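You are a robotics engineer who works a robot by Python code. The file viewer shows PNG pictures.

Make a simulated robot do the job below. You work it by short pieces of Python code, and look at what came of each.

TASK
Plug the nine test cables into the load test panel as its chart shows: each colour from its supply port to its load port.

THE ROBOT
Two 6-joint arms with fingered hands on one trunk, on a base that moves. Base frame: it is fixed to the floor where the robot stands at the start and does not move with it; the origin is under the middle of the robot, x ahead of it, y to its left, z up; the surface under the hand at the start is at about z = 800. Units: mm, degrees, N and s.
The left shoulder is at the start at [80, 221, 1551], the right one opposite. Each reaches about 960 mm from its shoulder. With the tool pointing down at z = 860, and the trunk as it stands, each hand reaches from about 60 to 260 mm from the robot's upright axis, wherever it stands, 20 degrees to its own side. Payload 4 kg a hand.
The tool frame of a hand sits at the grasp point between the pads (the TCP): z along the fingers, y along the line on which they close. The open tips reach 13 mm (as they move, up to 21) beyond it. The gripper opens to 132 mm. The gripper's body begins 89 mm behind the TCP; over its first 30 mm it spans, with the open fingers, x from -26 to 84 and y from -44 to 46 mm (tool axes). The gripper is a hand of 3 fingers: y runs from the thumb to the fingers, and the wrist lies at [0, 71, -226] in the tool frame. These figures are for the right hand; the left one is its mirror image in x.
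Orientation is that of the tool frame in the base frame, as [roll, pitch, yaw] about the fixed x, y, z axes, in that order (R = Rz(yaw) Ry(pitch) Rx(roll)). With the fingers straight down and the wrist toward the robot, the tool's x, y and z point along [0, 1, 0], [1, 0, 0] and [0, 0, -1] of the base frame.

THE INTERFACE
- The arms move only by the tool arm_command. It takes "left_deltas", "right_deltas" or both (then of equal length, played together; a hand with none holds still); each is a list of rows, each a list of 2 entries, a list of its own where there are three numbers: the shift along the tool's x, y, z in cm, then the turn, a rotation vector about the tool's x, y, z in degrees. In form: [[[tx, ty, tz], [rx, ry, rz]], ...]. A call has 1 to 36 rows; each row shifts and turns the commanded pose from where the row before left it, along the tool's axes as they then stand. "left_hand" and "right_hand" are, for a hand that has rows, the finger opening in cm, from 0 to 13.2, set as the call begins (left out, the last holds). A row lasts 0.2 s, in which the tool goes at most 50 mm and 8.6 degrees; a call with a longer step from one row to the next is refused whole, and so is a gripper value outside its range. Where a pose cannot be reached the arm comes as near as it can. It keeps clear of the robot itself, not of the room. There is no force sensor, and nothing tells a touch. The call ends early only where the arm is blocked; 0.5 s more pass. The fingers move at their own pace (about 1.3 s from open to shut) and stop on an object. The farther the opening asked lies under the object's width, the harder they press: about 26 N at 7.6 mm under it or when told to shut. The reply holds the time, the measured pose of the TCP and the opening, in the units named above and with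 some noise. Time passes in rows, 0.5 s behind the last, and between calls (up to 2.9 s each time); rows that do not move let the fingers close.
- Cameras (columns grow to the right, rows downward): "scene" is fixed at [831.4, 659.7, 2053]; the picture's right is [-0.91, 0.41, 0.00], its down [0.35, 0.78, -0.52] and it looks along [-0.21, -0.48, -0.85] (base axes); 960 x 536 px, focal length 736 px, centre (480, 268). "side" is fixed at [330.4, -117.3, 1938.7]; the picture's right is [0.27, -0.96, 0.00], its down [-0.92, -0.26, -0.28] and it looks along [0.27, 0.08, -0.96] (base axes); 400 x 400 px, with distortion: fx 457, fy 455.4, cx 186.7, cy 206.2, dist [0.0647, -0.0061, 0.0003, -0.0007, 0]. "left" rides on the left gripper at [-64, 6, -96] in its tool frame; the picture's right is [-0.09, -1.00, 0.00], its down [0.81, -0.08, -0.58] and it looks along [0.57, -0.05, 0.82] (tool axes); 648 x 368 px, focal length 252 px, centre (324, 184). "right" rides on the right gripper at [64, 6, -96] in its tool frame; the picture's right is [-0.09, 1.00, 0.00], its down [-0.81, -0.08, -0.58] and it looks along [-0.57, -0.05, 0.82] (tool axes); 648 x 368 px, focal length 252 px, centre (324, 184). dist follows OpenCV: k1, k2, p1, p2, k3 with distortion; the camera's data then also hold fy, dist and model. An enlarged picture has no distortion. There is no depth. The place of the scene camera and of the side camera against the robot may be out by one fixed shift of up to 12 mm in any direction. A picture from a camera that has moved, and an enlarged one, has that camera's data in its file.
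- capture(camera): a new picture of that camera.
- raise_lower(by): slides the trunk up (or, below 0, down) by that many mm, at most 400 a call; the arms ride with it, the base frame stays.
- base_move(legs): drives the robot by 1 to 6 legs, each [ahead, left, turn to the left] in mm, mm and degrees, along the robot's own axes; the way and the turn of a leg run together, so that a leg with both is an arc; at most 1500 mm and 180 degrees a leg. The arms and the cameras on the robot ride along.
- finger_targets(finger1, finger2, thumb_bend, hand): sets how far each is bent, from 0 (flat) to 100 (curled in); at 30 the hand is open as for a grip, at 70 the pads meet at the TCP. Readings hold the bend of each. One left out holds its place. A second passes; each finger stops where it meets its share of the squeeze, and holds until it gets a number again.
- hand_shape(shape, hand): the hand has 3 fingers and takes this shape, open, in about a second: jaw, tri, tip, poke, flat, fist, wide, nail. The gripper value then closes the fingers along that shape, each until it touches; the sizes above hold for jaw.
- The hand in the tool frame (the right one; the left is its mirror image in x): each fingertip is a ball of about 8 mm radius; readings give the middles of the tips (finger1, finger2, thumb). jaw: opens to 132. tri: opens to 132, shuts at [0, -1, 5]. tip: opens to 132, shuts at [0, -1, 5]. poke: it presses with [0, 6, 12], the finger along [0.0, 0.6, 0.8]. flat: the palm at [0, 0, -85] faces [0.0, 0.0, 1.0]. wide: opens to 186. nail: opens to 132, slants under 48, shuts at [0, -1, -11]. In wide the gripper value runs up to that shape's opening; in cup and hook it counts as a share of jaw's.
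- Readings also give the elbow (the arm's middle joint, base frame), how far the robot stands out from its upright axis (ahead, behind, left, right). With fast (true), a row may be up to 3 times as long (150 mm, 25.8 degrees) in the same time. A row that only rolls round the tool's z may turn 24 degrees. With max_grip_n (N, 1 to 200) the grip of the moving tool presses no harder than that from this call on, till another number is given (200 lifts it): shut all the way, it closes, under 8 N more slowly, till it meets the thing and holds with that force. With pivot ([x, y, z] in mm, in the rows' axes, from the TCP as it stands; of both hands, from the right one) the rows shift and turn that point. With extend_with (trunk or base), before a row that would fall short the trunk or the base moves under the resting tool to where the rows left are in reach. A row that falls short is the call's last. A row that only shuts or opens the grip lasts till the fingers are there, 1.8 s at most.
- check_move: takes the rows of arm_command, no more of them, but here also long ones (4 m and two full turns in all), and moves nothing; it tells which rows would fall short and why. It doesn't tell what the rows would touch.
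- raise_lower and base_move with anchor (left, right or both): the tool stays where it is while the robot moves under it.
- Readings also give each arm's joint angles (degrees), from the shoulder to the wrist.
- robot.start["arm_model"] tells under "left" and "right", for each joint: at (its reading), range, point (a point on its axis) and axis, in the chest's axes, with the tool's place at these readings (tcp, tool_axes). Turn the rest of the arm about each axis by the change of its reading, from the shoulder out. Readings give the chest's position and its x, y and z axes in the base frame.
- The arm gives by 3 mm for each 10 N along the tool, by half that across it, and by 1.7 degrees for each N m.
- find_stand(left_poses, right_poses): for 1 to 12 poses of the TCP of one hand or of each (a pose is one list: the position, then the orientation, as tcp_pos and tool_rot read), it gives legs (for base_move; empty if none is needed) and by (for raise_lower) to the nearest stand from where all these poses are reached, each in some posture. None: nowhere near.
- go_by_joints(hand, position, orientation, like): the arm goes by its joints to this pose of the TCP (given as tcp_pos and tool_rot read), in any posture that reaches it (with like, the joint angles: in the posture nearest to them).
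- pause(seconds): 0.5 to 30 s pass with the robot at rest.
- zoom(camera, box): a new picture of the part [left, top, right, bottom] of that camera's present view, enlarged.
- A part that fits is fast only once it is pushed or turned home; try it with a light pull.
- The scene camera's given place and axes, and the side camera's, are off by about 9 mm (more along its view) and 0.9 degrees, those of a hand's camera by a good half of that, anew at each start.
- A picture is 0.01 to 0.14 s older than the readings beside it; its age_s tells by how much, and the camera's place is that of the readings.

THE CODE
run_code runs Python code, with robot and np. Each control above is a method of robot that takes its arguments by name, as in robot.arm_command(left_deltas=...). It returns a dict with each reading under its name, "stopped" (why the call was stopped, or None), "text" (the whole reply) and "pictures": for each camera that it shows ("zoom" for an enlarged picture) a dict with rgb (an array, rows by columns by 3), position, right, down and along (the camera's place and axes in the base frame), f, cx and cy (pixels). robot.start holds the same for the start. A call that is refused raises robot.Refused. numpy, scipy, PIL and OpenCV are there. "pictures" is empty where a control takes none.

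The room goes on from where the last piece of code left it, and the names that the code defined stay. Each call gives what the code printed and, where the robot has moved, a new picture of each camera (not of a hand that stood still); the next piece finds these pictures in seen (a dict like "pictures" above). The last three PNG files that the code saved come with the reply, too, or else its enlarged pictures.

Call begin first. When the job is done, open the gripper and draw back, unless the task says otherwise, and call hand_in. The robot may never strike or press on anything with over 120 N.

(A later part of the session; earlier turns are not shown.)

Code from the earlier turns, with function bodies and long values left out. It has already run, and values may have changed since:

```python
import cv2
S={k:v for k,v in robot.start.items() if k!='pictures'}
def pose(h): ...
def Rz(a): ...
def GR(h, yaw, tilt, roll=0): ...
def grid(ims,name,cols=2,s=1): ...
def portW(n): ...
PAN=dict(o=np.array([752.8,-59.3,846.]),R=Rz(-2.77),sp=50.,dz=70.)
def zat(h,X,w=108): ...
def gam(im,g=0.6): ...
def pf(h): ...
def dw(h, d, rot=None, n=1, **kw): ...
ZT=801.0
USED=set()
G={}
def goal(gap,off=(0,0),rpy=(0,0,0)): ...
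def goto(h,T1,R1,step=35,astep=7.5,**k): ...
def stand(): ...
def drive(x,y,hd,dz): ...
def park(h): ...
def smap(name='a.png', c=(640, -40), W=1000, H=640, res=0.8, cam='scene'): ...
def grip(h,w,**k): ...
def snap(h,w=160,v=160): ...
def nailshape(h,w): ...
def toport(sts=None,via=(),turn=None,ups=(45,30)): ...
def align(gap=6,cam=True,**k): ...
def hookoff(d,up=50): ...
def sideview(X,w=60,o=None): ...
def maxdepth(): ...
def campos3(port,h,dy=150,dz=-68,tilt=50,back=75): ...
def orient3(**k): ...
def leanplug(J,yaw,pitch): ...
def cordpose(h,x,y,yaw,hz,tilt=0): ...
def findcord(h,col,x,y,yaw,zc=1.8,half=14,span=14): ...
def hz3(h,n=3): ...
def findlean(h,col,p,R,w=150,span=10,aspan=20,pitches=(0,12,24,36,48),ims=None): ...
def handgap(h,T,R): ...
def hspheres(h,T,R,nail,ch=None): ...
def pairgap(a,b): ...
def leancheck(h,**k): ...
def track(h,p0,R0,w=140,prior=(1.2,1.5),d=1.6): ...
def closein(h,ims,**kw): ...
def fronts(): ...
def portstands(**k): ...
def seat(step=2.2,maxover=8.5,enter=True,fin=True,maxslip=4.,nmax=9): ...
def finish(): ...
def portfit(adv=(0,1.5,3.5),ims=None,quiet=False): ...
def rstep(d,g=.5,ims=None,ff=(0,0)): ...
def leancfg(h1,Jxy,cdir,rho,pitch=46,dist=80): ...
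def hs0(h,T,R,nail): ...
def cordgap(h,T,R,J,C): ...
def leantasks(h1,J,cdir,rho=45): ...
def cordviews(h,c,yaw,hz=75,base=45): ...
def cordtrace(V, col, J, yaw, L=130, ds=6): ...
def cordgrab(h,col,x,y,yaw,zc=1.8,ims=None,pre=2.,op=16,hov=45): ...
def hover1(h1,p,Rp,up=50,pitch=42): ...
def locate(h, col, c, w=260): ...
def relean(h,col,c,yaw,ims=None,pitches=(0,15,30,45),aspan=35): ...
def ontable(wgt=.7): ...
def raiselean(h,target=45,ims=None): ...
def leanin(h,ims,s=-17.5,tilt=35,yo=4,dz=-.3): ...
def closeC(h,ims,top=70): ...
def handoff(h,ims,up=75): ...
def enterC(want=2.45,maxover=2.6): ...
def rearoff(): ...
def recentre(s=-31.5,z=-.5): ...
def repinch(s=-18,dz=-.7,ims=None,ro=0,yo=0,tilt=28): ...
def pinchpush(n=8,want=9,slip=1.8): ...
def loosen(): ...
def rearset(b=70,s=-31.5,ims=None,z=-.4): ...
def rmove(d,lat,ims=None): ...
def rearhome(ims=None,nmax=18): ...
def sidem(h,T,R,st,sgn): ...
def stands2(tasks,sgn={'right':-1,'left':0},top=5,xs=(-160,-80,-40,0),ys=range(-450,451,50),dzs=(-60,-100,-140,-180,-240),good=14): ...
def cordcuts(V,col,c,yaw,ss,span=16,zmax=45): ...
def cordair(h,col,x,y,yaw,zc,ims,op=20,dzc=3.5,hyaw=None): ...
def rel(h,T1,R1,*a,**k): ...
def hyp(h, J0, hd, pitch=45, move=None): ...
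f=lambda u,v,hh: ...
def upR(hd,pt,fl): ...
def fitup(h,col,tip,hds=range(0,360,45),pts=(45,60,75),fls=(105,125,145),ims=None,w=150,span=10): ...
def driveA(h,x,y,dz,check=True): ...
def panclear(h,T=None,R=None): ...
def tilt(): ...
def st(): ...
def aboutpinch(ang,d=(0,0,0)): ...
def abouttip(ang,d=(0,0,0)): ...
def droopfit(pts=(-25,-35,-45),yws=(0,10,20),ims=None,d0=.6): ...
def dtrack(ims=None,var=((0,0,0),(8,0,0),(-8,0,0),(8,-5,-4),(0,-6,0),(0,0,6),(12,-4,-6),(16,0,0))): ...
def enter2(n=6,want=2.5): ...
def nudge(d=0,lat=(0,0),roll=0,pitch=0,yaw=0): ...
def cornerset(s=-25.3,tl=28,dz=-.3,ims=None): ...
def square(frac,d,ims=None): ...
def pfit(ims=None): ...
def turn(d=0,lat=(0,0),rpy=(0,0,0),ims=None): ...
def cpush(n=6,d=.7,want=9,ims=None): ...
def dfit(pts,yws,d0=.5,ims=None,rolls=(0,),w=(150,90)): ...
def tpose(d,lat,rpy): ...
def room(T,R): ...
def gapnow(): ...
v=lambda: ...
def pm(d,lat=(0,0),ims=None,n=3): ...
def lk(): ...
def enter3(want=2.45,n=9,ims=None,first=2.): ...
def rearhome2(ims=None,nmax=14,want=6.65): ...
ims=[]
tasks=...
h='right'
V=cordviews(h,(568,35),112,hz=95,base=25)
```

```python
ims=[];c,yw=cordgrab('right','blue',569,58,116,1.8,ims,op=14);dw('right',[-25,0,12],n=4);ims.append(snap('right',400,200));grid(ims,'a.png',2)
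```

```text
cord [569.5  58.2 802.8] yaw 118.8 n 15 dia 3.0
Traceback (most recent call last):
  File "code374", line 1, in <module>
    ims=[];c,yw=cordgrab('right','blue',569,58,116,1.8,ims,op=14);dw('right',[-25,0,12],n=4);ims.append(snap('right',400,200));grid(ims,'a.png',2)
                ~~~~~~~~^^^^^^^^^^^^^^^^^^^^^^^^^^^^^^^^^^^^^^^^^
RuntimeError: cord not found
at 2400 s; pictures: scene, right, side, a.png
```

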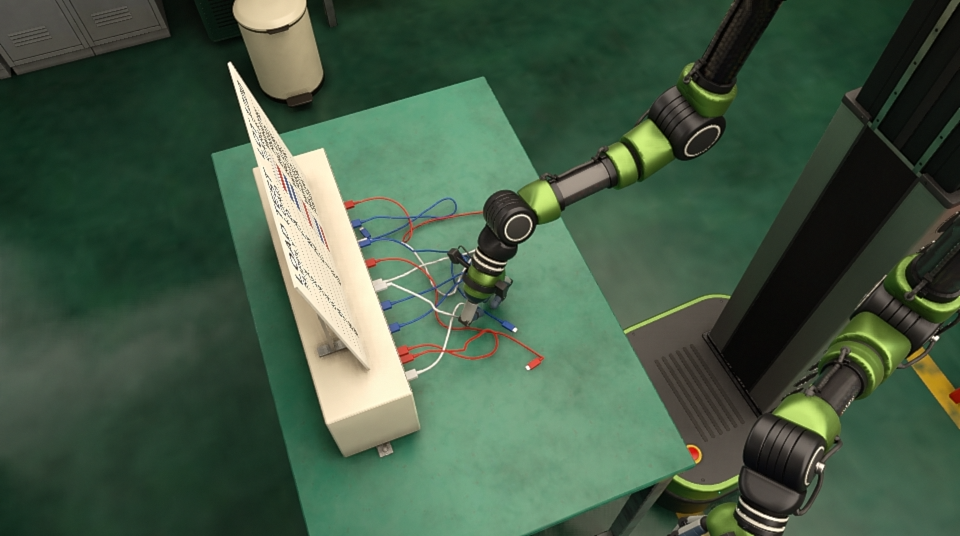

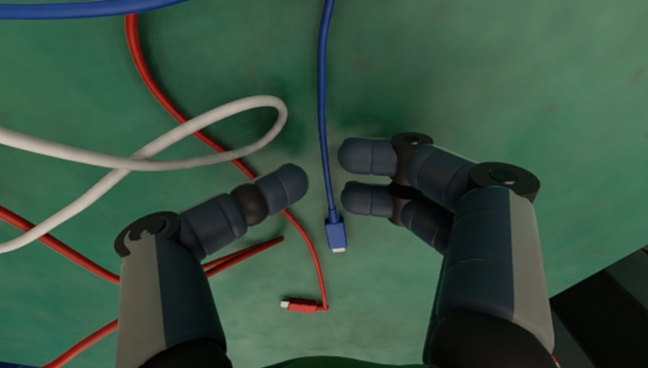

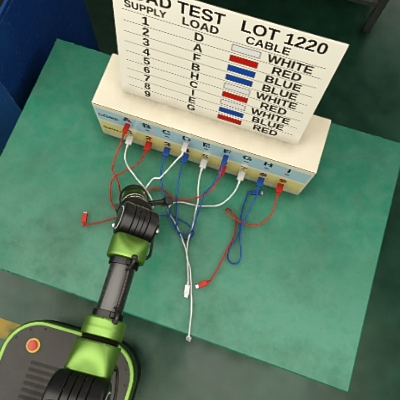

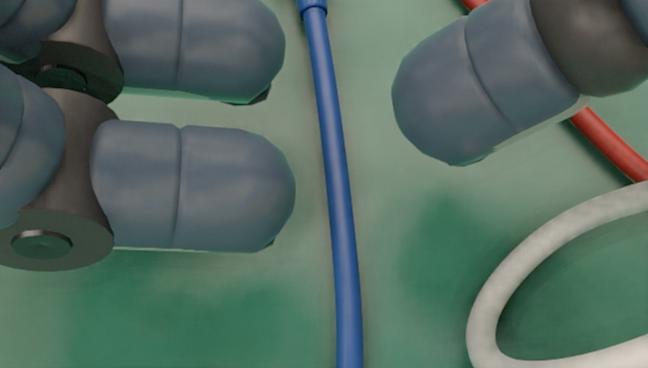

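```python
def cordgrab(h,col,x,y,yaw,zc=1.8,ims=None,pre=2.,op=16,hov=45,hyaw=None):
    ims=[] if ims is None else ims;G['h']=h
    if S[h+'_shape']!='nail': nailshape(h,op)
    goto(h,*cordpose(h,x,y,yaw if hyaw is None else hyaw,hov));grip(h,op,max_grip_n=200)
    c,yw,im=findcord(h,col,x,y,yaw,zc);rel(h,*cordpose(h,c[0],c[1],yw if hyaw is None else hyaw,21),step=10)
    try: c,yw,im=findcord(h,col,c[0],c[1],yw,zc,span=7)
    except RuntimeError: print(' (first estimate kept)')
    ims.append(im);cordclose(h,c,yw if hyaw is None else hyaw,ims,pre);return c,yw
def cordclose(h,c,yw,ims,pre=2.):
    rel(h,*cordpose(h,c[0],c[1],yw,11),step=3);a=hz3(h)
    dw(h,[0,0,8.6-pre-a],n=4);grip(h,0,max_grip_n=5);dw(h,[0,0,8],n=2);dw(h,[0,0,10],n=2);pf(h);ims.append(snap(h,260,185))
ims=[];cordclose('right',np.array([569.5,58.2]),118.8,ims);dw('right',[-25,0,10],n=4);ims.append(snap('right',400,200));grid(ims,'a.png',2)
```

```text
[76.0, 76.0, 62.0] [[12.9, 4.2, -9.6], [-11.9, 3.6, -11.8], [-0.7, -6.7, -11.4]] 0.0 nail
at 2406 s; pictures: scene, right, side, a.png
```

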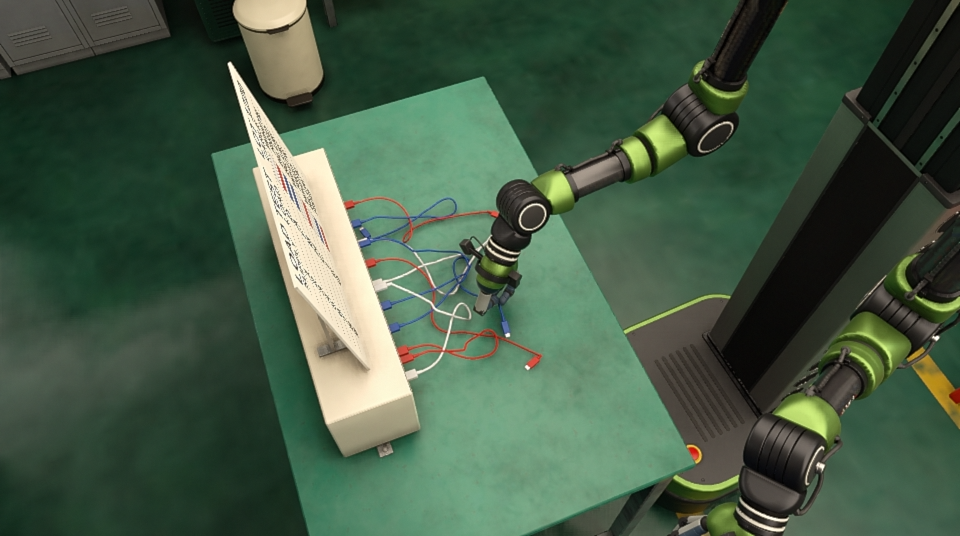

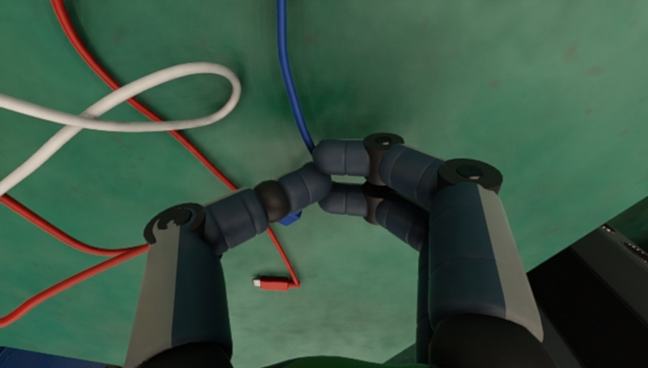

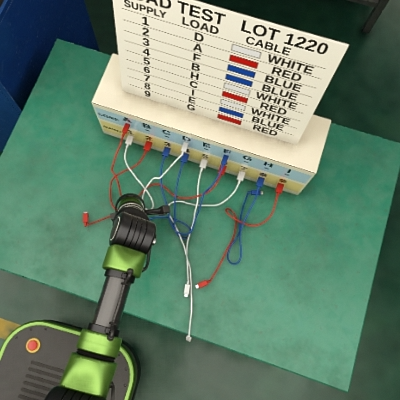

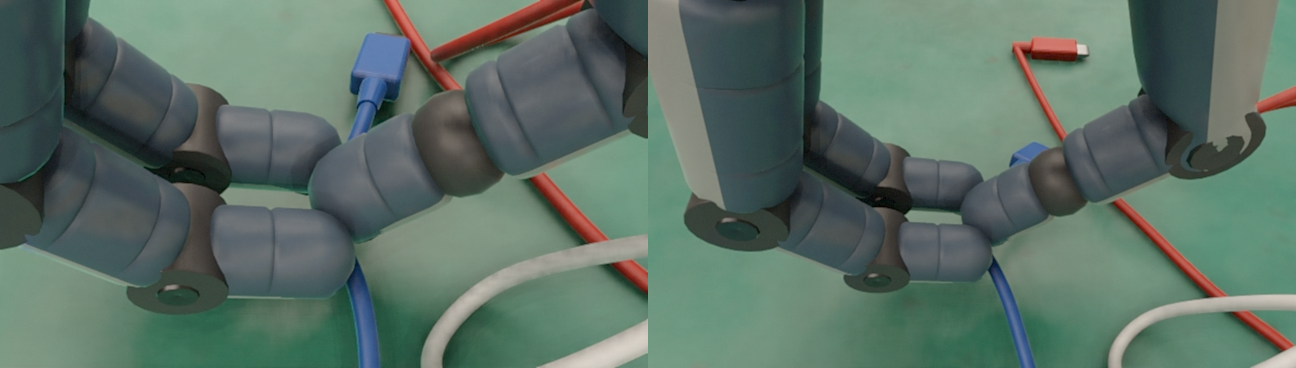

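```python
T,R=pose('right');G['T'],G['RT']=T,R
rel('right',T+[-60,25,8],Rz(12)@R,step=10,astep=3);rel('right',T+[-120,62,8],Rz(25)@R,step=10,astep=3);pf('right');smap('a.png',(560,20),520,400,.5,cam='side')
```

```text
[76.0, 76.0, 62.0] [[12.9, 4.2, -9.6], [-11.9, 3.5, -9.5], [0.4, -5.4, -11.8]] 0.0 nail
at 2410 s; pictures: scene, right, side, a.png
```

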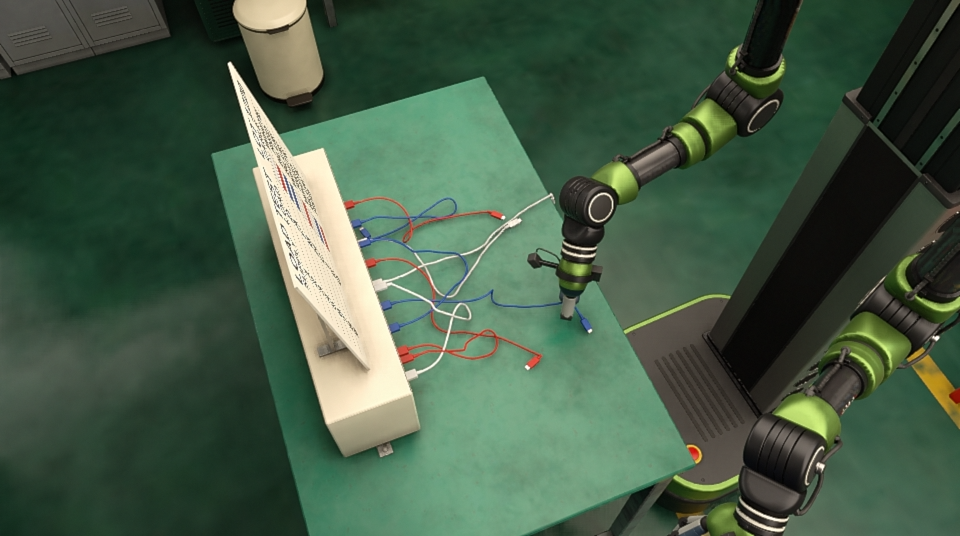

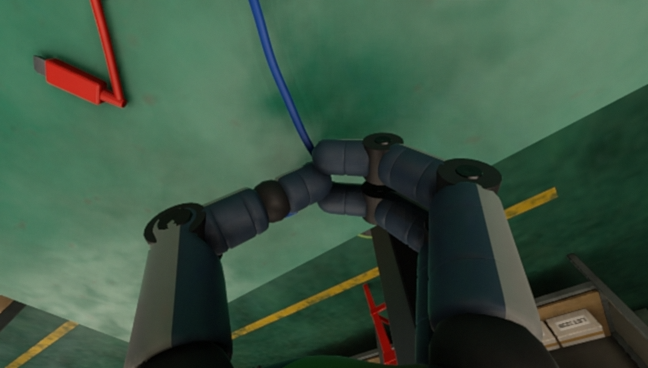

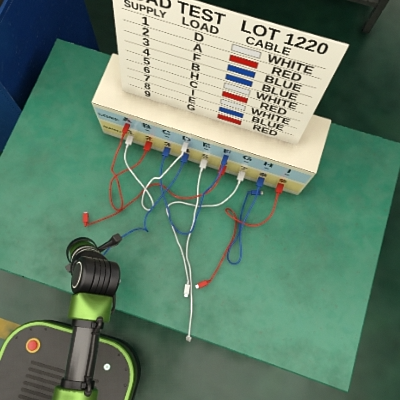

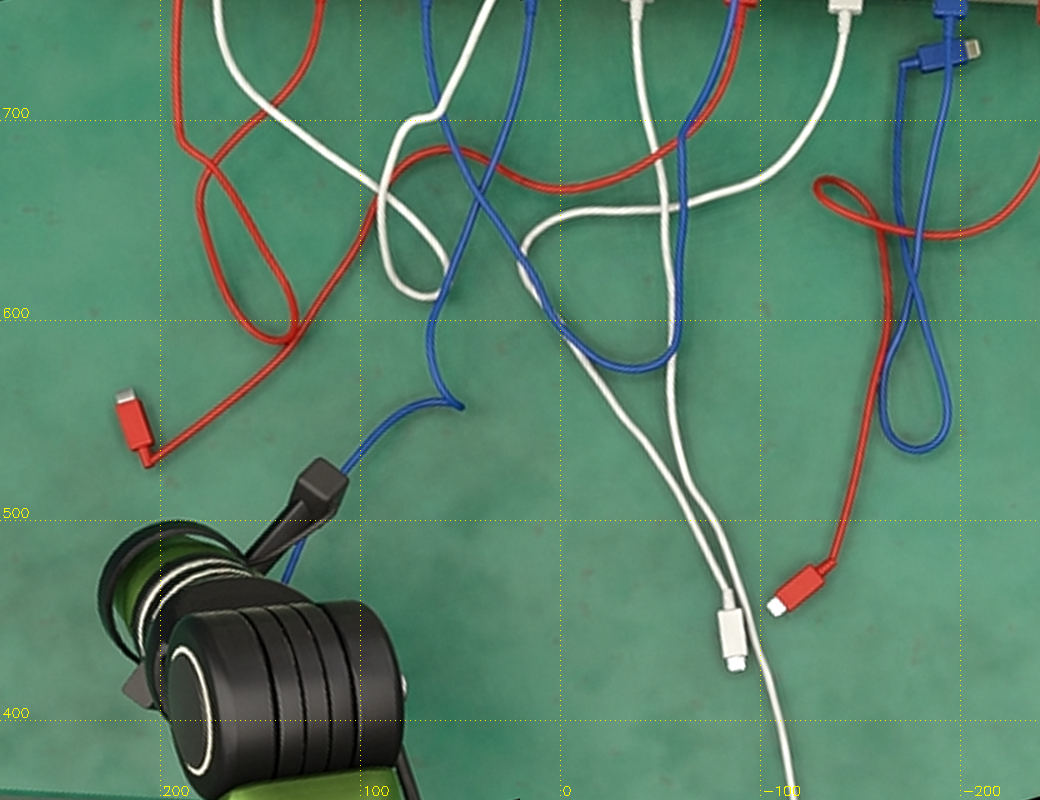

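```python
def corddown(h,back=18,dirn=None,up=60):
    T,R=pose(h);f=-R[:,0] if h=='right' else R[:,0];f=f if dirn is None else Rz(dirn)[:,0];a=hz3(h)
    dw(h,-f*back+[0,0,-(a-22)],n=5);dw(h,[0,0,-10.5],n=3);grip(h,18,max_grip_n=200);dw(h,[0,0,up],n=4)
corddown('right',20,135);ims=[];ims.append(snap('right',520,184));T,R=pose('right');dw('right',[45,-25,10],n=3);ims.append(snap('right',520,184));smap('b.png',(500,80),320,300,.4);grid(ims,'a.png',2)
```

```text
at 2416 s; pictures: scene, right, side, b.png, a.png
```

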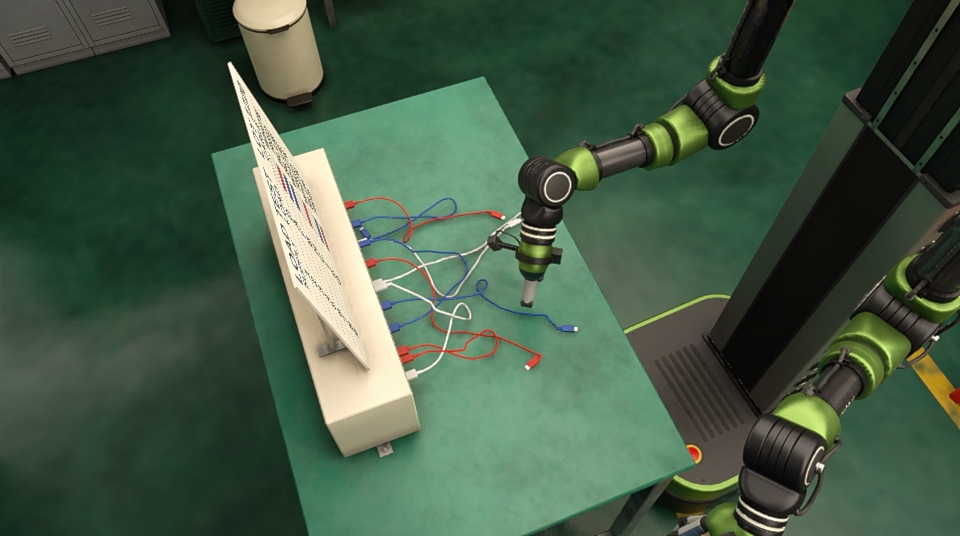

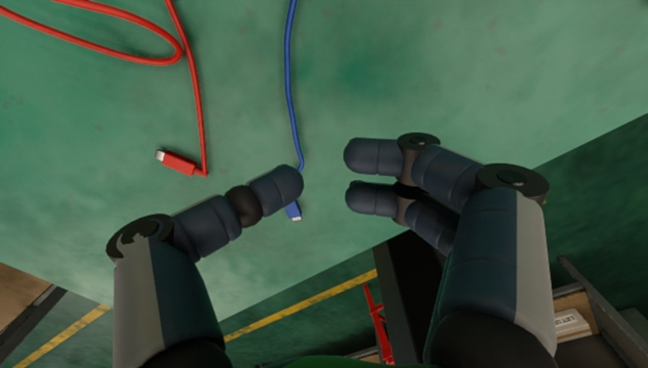

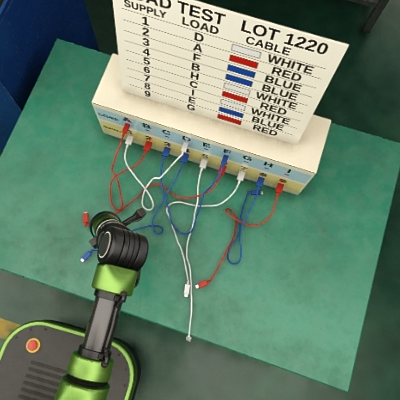

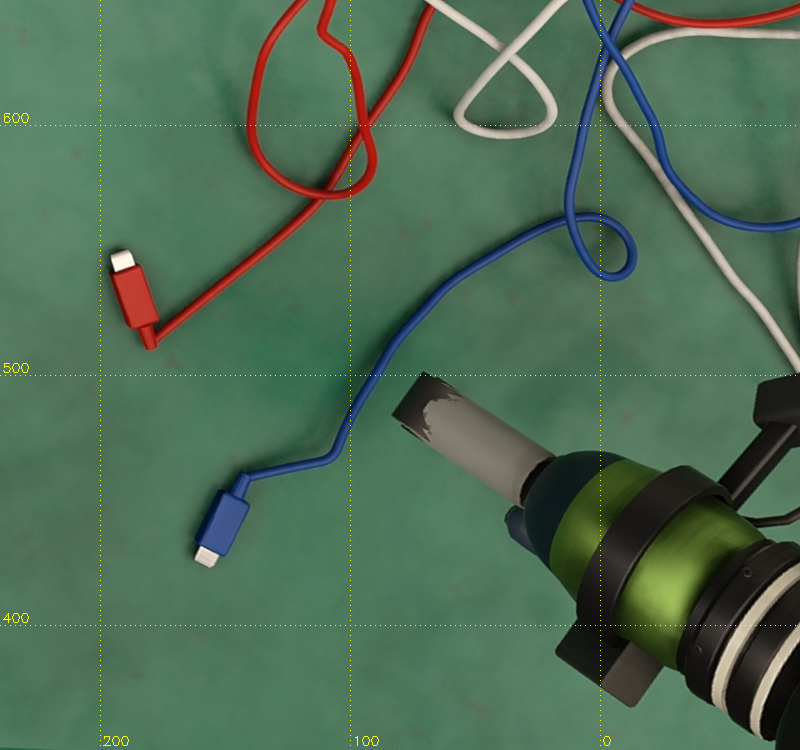

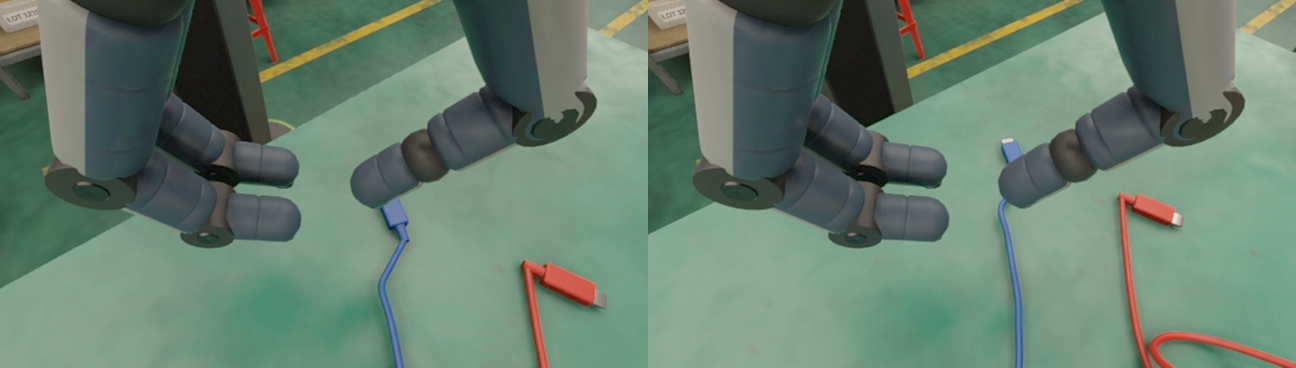

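```python
V=cordviews('right',(492,92),150,hz=70,base=32);P=cordcuts(V,'blue',(470,102),150,range(-10,-71,-10),span=14,zmax=35);grid([gam(z['rgb'])[::-1,::-1] for z in V],'a.png',2)
```

```text
s -20 [492.7 101.3   3.6]
  s -30 [500.9  95.5   2.8]
  s -40 [509.2  90.    0.8]
  s -50 [517.   83.4   0.4]
  s -60 [524.3  76.1   0.4]
  s -70 [531.8  69.    0. ]
at 2419 s; pictures: scene, right, side, a.png
```

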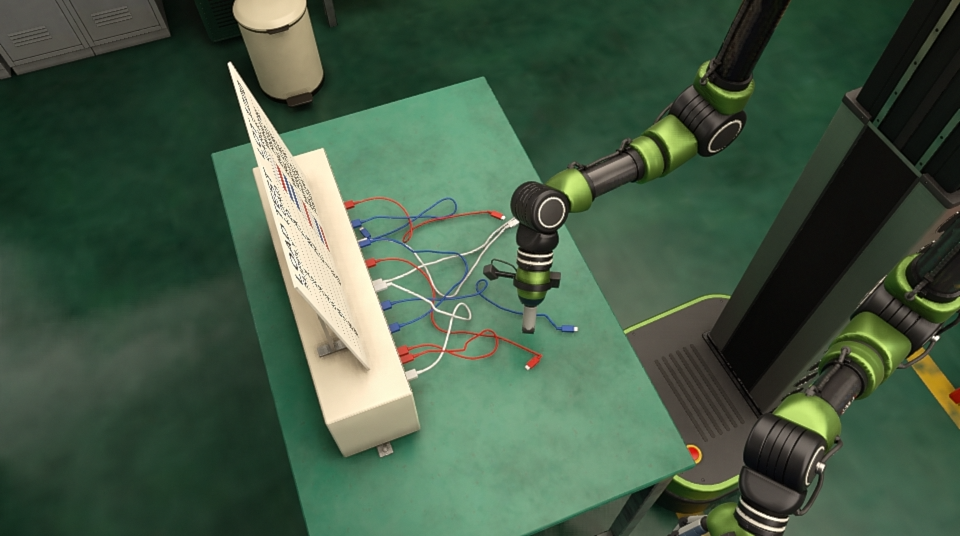

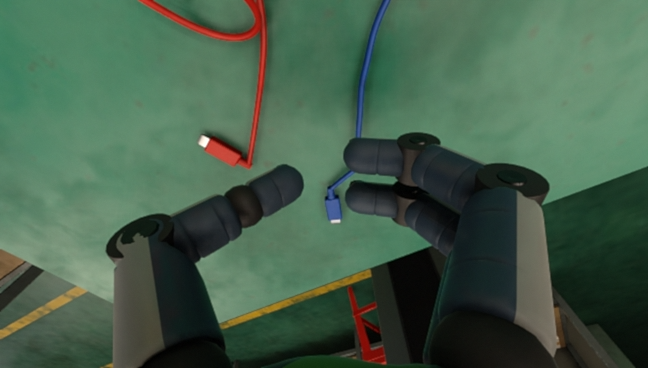

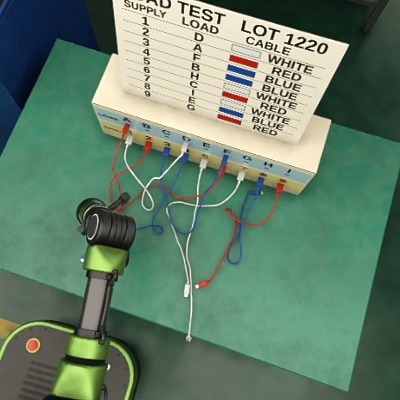

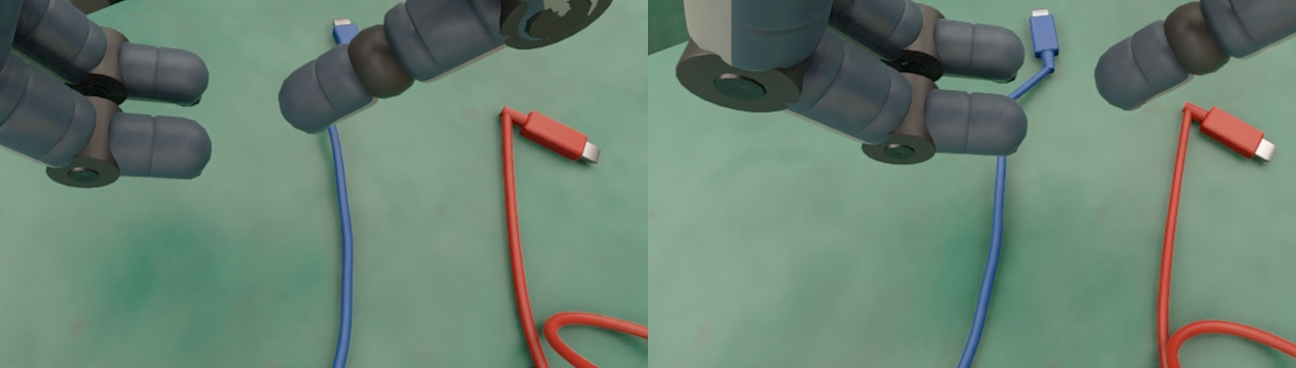

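```python
ims=[];c,yw=cordgrab('right','blue',512,87.5,142,1.8,ims,op=14);grid(ims,'b.png',2);smap('a.png',(490,130),260,220,.4)
```

```text
cord [512.4  88.  802.8] yaw 140.8 n 15 dia 3.2
 cord [512.   87.5 802.8] yaw 137.9 n 10 dia 3.2
[76.0, 76.0, 60.0] [[12.0, 4.8, -10.2], [-11.8, 3.8, -9.9], [0.3, -7.0, -11.7]] 0.0 nail
at 2427 s; pictures: scene, right, side, b.png, a.png
```

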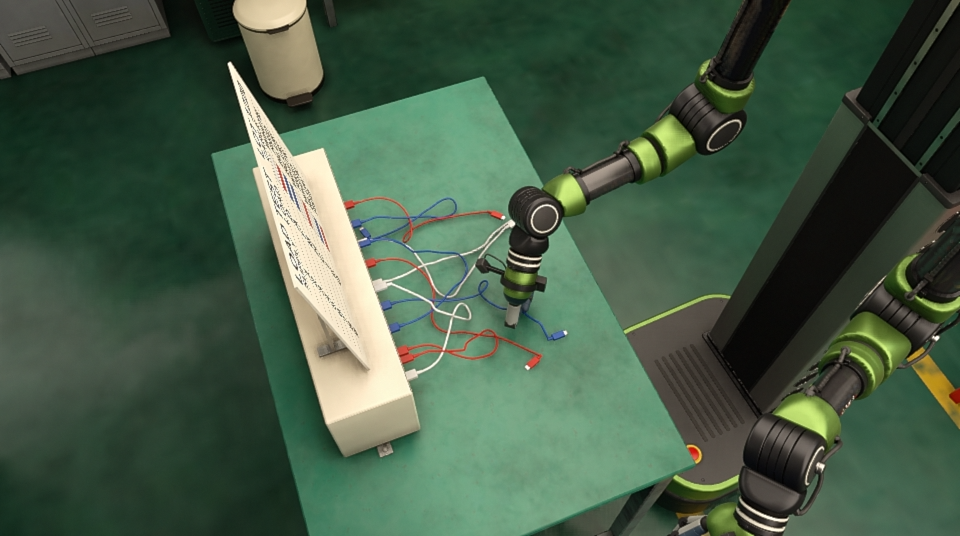

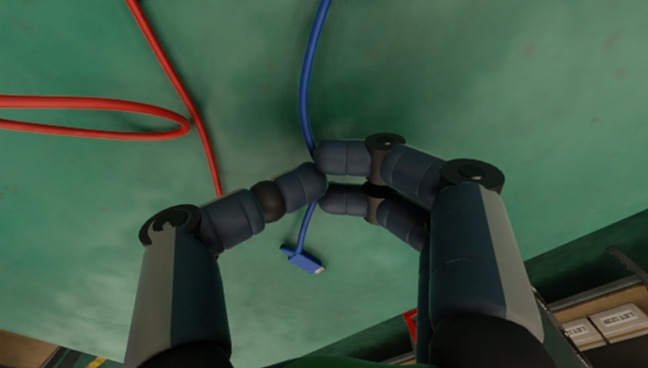

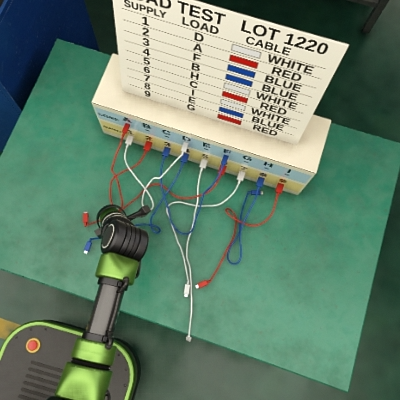

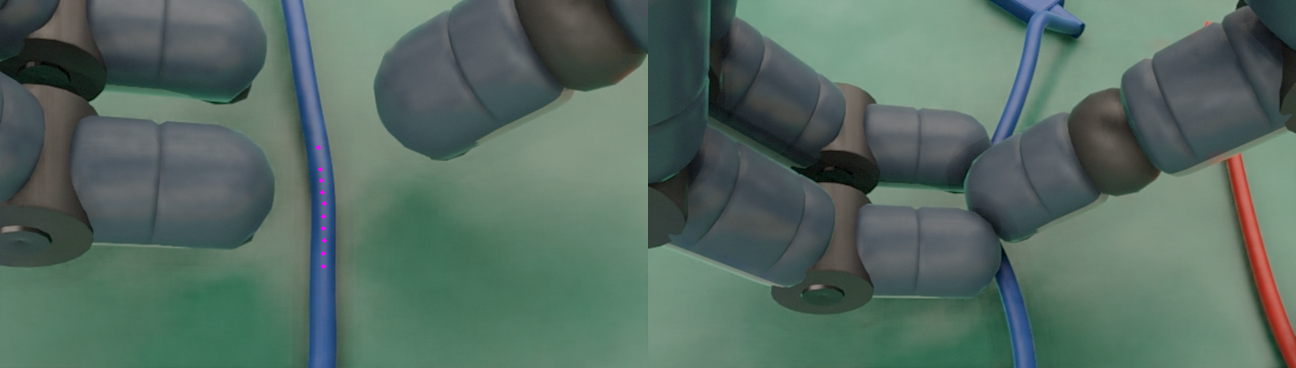

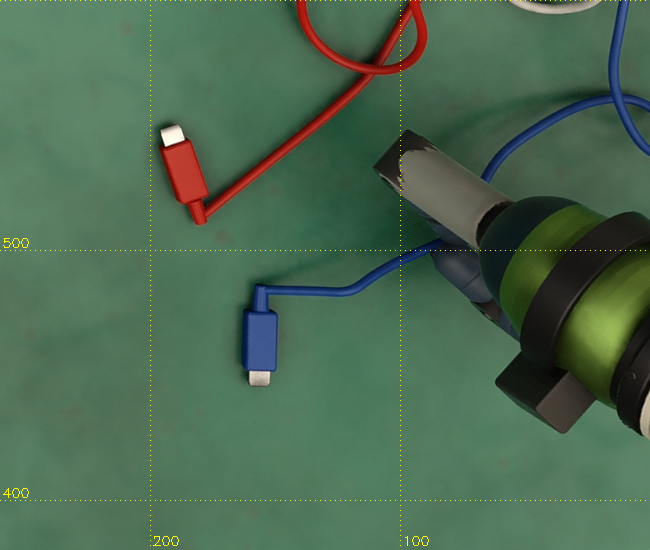

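```python
h='left';dw('right',[-3,-28,0],n=5);dw('right',[0,0,28],n=4);ims=[];G['col']='blue'
hover1('left',np.array([455,137,815.]),Rz(157),up=55)
relean('left','blue',np.array([467,132,ZT+10.]),157,ims,pitches=(5,20,35,50));raiselean(h,target=47,ims=ims);print(hz3('right'),leancheck('left',s=-19,tilt=37,yo=-4));grid(ims,'a.png',2)
```

```text
blob [483. 137.] axis 132
 plug [472.1 146.6 801.4] [ -2.   14.3 135.5] 120 110 tip h -1.2 pinch h 4.6
 plug [477.1 140.8 802.5] [ -0.9  32.9 133.4] 119 110 tip h -2.0 pinch h 10.7
 plug [481.8 134.9 804.1] [  0.2  51.4 131.2] 114 110 tip h -2.0 pinch h 16.4
77.25403591127645 ((2, (19, 13)), 15, array([ 8.2, 11.7]), 38, 210)
at 2441 s; pictures: scene, right, left, side, a.png
```

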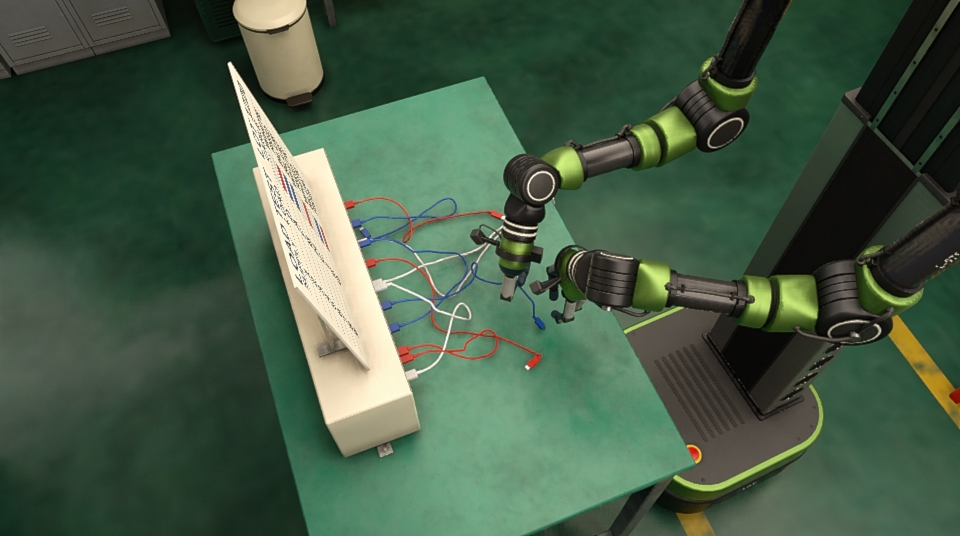

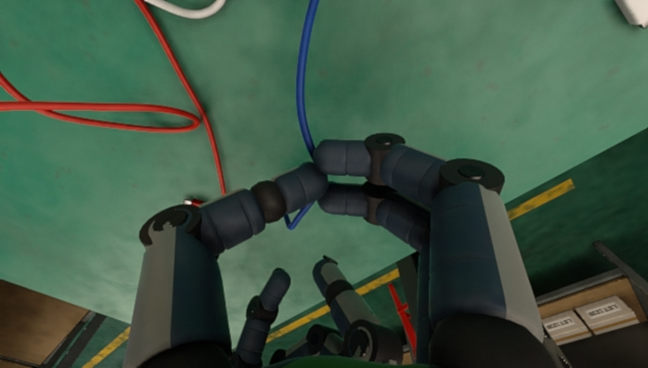

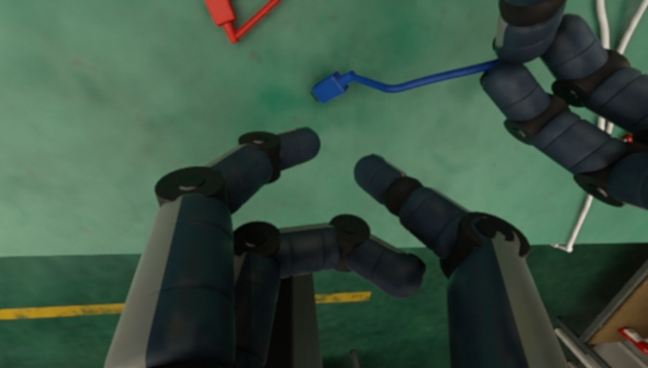

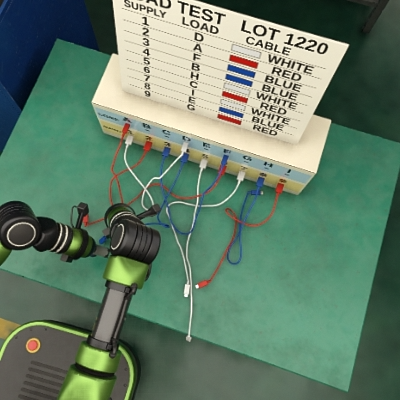

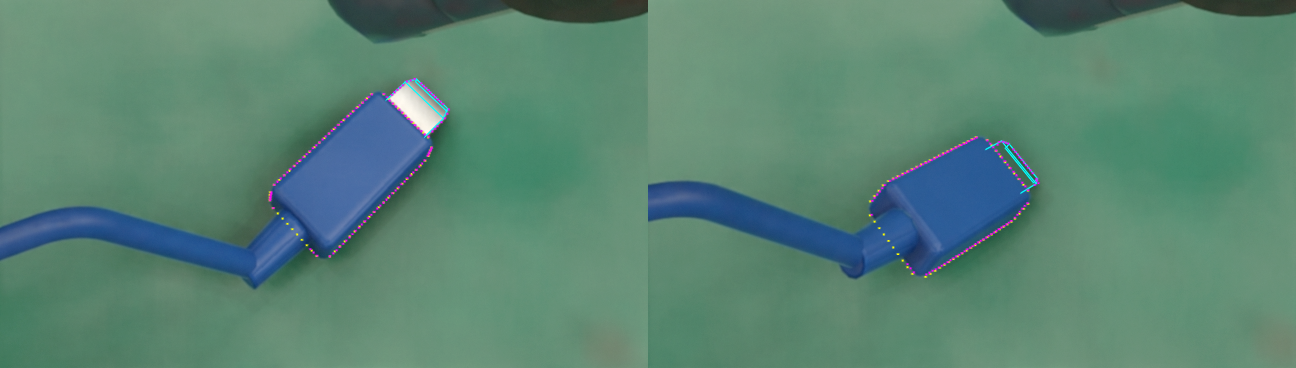

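```python
def besttilt(h,s=-19,need=6):
    out=[(tl,leancheck(h,s=s,tilt=tl,yo=-4 if h=='left' else 4)) for tl in(37,35,33,31)];print([(t,c and (c[0][0],c[3])) for t,c in out])
    ok=[t for t,c in out if c and c[0][0]>=need and c[3]>5];return ok[0] if ok else None
tl=besttilt(h)
if tl:
    ims=[];leanin(h,ims,s=-19,tilt=tl,dz=-.5)
    if closeC(h,ims): handoff(h,ims)
    grid(ims,'a.png',2)
```

```text
[(37, (2, 38)), (35, (6, 39)), (33, (10, 40)), (31, (14, 40))]
 room ((6, (19, 13)), 15, array([ 8. , 11.6]), 39, 213)
 plug [481.4 135.4 804.7] [  1.1  51.4 131.3] 109 105 tip h -1.4 pinch h 17.0
 plug [483.4 135.9 805.9] [  1.3  51.9 132. ] 69 63
 plug [483.2 135.9 806.6] [  0.7  52.1 132.3] 60 56
 err [-0.7 -0.5  0.4]
 tips in plug frame [-17.59 -16.2   -2.84] [-19.05  17.69   0.61] [65.0, 100.0, 65.0]
 gaps [17.4, 14.5, 11.0, 9.7, 9.3]
 fit 57 52 turn in hand [16.7 -6.8 -0.3] hand tilt 29 tips [[-19.5, -11.4, -0.1], [-18.1, 11.2, -1.4]]
 fit 58 53 turn in hand [ 0.2 -0.3 -0.7] hand tilt 29 tips [[-20.0, -11.7, 0.5], [-18.9, 10.9, -0.9]]
[67.0, 100.0, 70.0] [[-12.0, 11.4, 6.4], [11.8, -21.1, -44.1], [-0.8, -8.2, 3.9]] 9.3 fingers
at 2466 s; pictures: scene, right, left, side, a.png
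```

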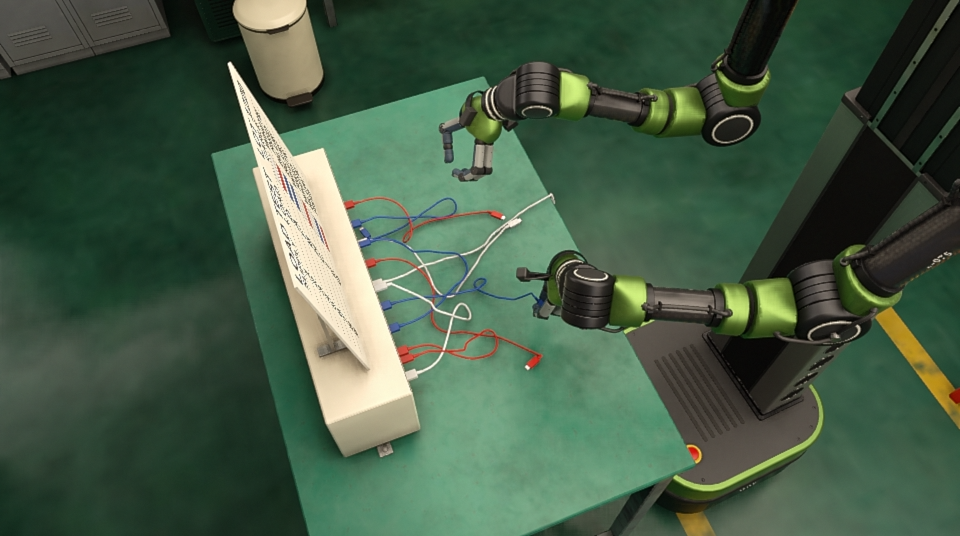

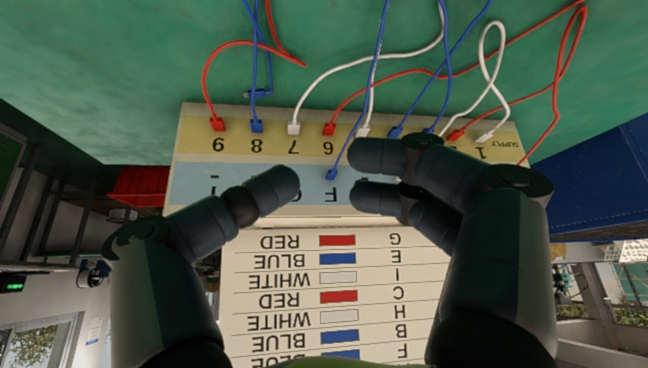

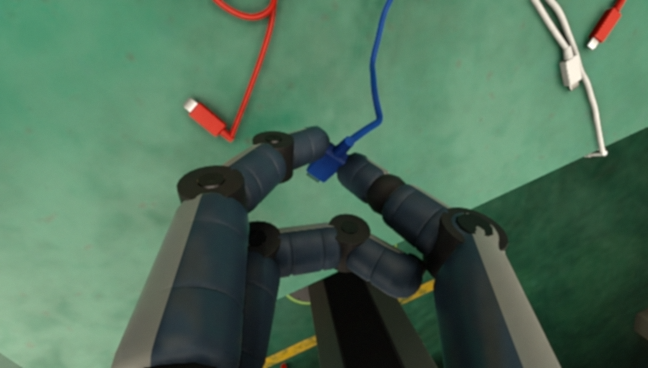

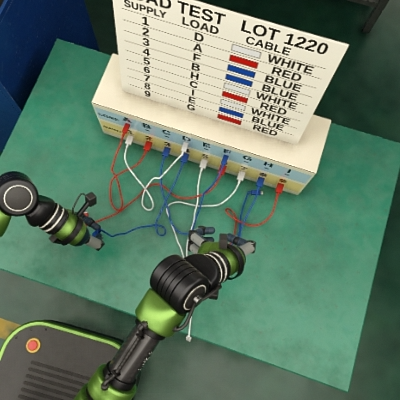

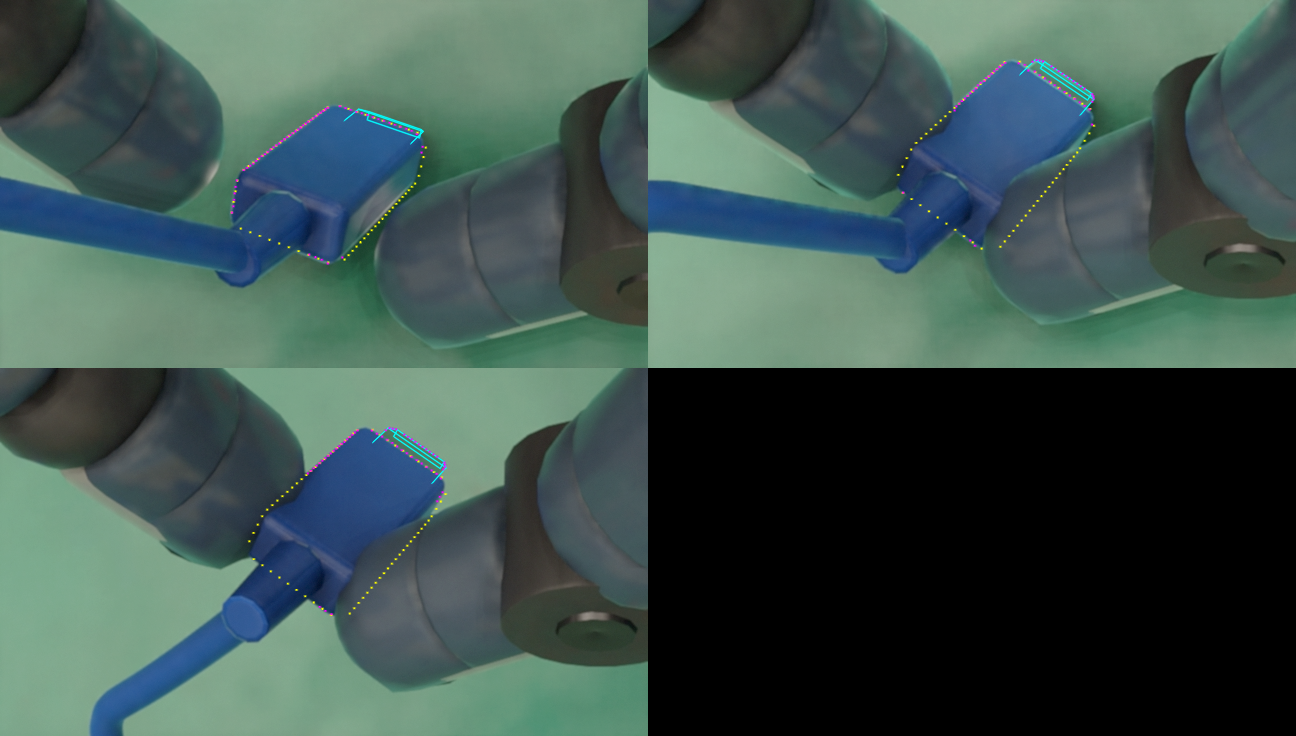

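```python
def plugclear(h,T,R,st=None):
    X,r=hs0(h,T,R,False);out=[]
    for n in USED:
        if n in 'ABCDEFGHI':
            P=portW(n)-np.outer(np.arange(0,60,6),PAN['R'][:,0]);out.append((round((np.linalg.norm(X[:,None]-P[None],axis=2)-r[:,None]-6).min()),n))
    return sorted(out)[:3]
G['port']='B';print(USED,plugclear(h,*goal(-3)));sts=portstands(top=8,dzs=(-60,-80,-100,-140));print(sts)
best=max(sts,key=lambda s:min(s[1],17)-abs(s[0][1]-stand()[1])/100)[0];print(best)
if driveA(h,best[0],best[1],best[3]):
    toport(sts=[tuple(stand())],via=[np.array([560,125,925.])]);align(gap=4)
```

```text
{'5', '7', '4', 'A', '1', 'F', 'D', '8', '2', '9', '6', '3'} [(-1, 'A'), (62, 'D'), (160, 'F')]
[((0, 100, 0, -100), 14), ((0, 50, 0, -80), 20), ((60, 100, 0, -80), 12), ((0, 100, 0, -140), 15), ((0, 50, 0, -60), 14), ((0, 50, 0, -100), 21), ((0, 150, 0, -140), 11), ((60, 100, 0, -100), 14)]
(0, 50, 0, -80)
 margins [30, 26, 22, 18, 14, 11, 11, 10, 10]
 stand [ -5.6  50.8   0.6 -79.1] tool moved [ 0.5  1.5 -1.5]
 to stand (np.float64(-5.6), np.float64(50.8), np.float64(0.6), np.float64(-79.09999999999991))
 fit 53 47 0.03 shift in hand [ 0.23 -0.06 -0.25] [-0.44 -1.17 -0.45] hand tilt 28
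 tips in plug frame [-20.15 -11.83   1.05] [-19.25  10.83  -0.16] [67.0, 100.0, 70.0]
[67.0, 100.0, 70.0] [[-12.0, 11.4, 6.4], [11.8, -21.1, -44.1], [-0.8, -8.2, 3.9]] 9.2 fingers
 fit 87 66 0.038 shift in hand [-0.07 -0.02  0.09] [ 0.09 -0.17 -0.12] 
 tip rel. port (in,left,up) [-40.64  -0.19   3.84] rpy [-0.17 -1.17 -0.57]
 fit 100 81 0.045 shift in hand [-0.37 -0.12  0.19] [-0.21  1.72  0.58] 
 tip rel. port (in,left,up) [-9.84 -0.39 -0.14] rpy [-0.32  1.74  0.47]
 fit 103 79 0.038 shift in hand [-0.02 -0.03 -0.01] [-0.18  0.17 -0.04] 
 tip rel. port (in,left,up) [-4.03  0.02 -0.18] rpy [-0.4   0.48  0.03]
at 2483 s; pictures: scene, right, left, side, a.png
```

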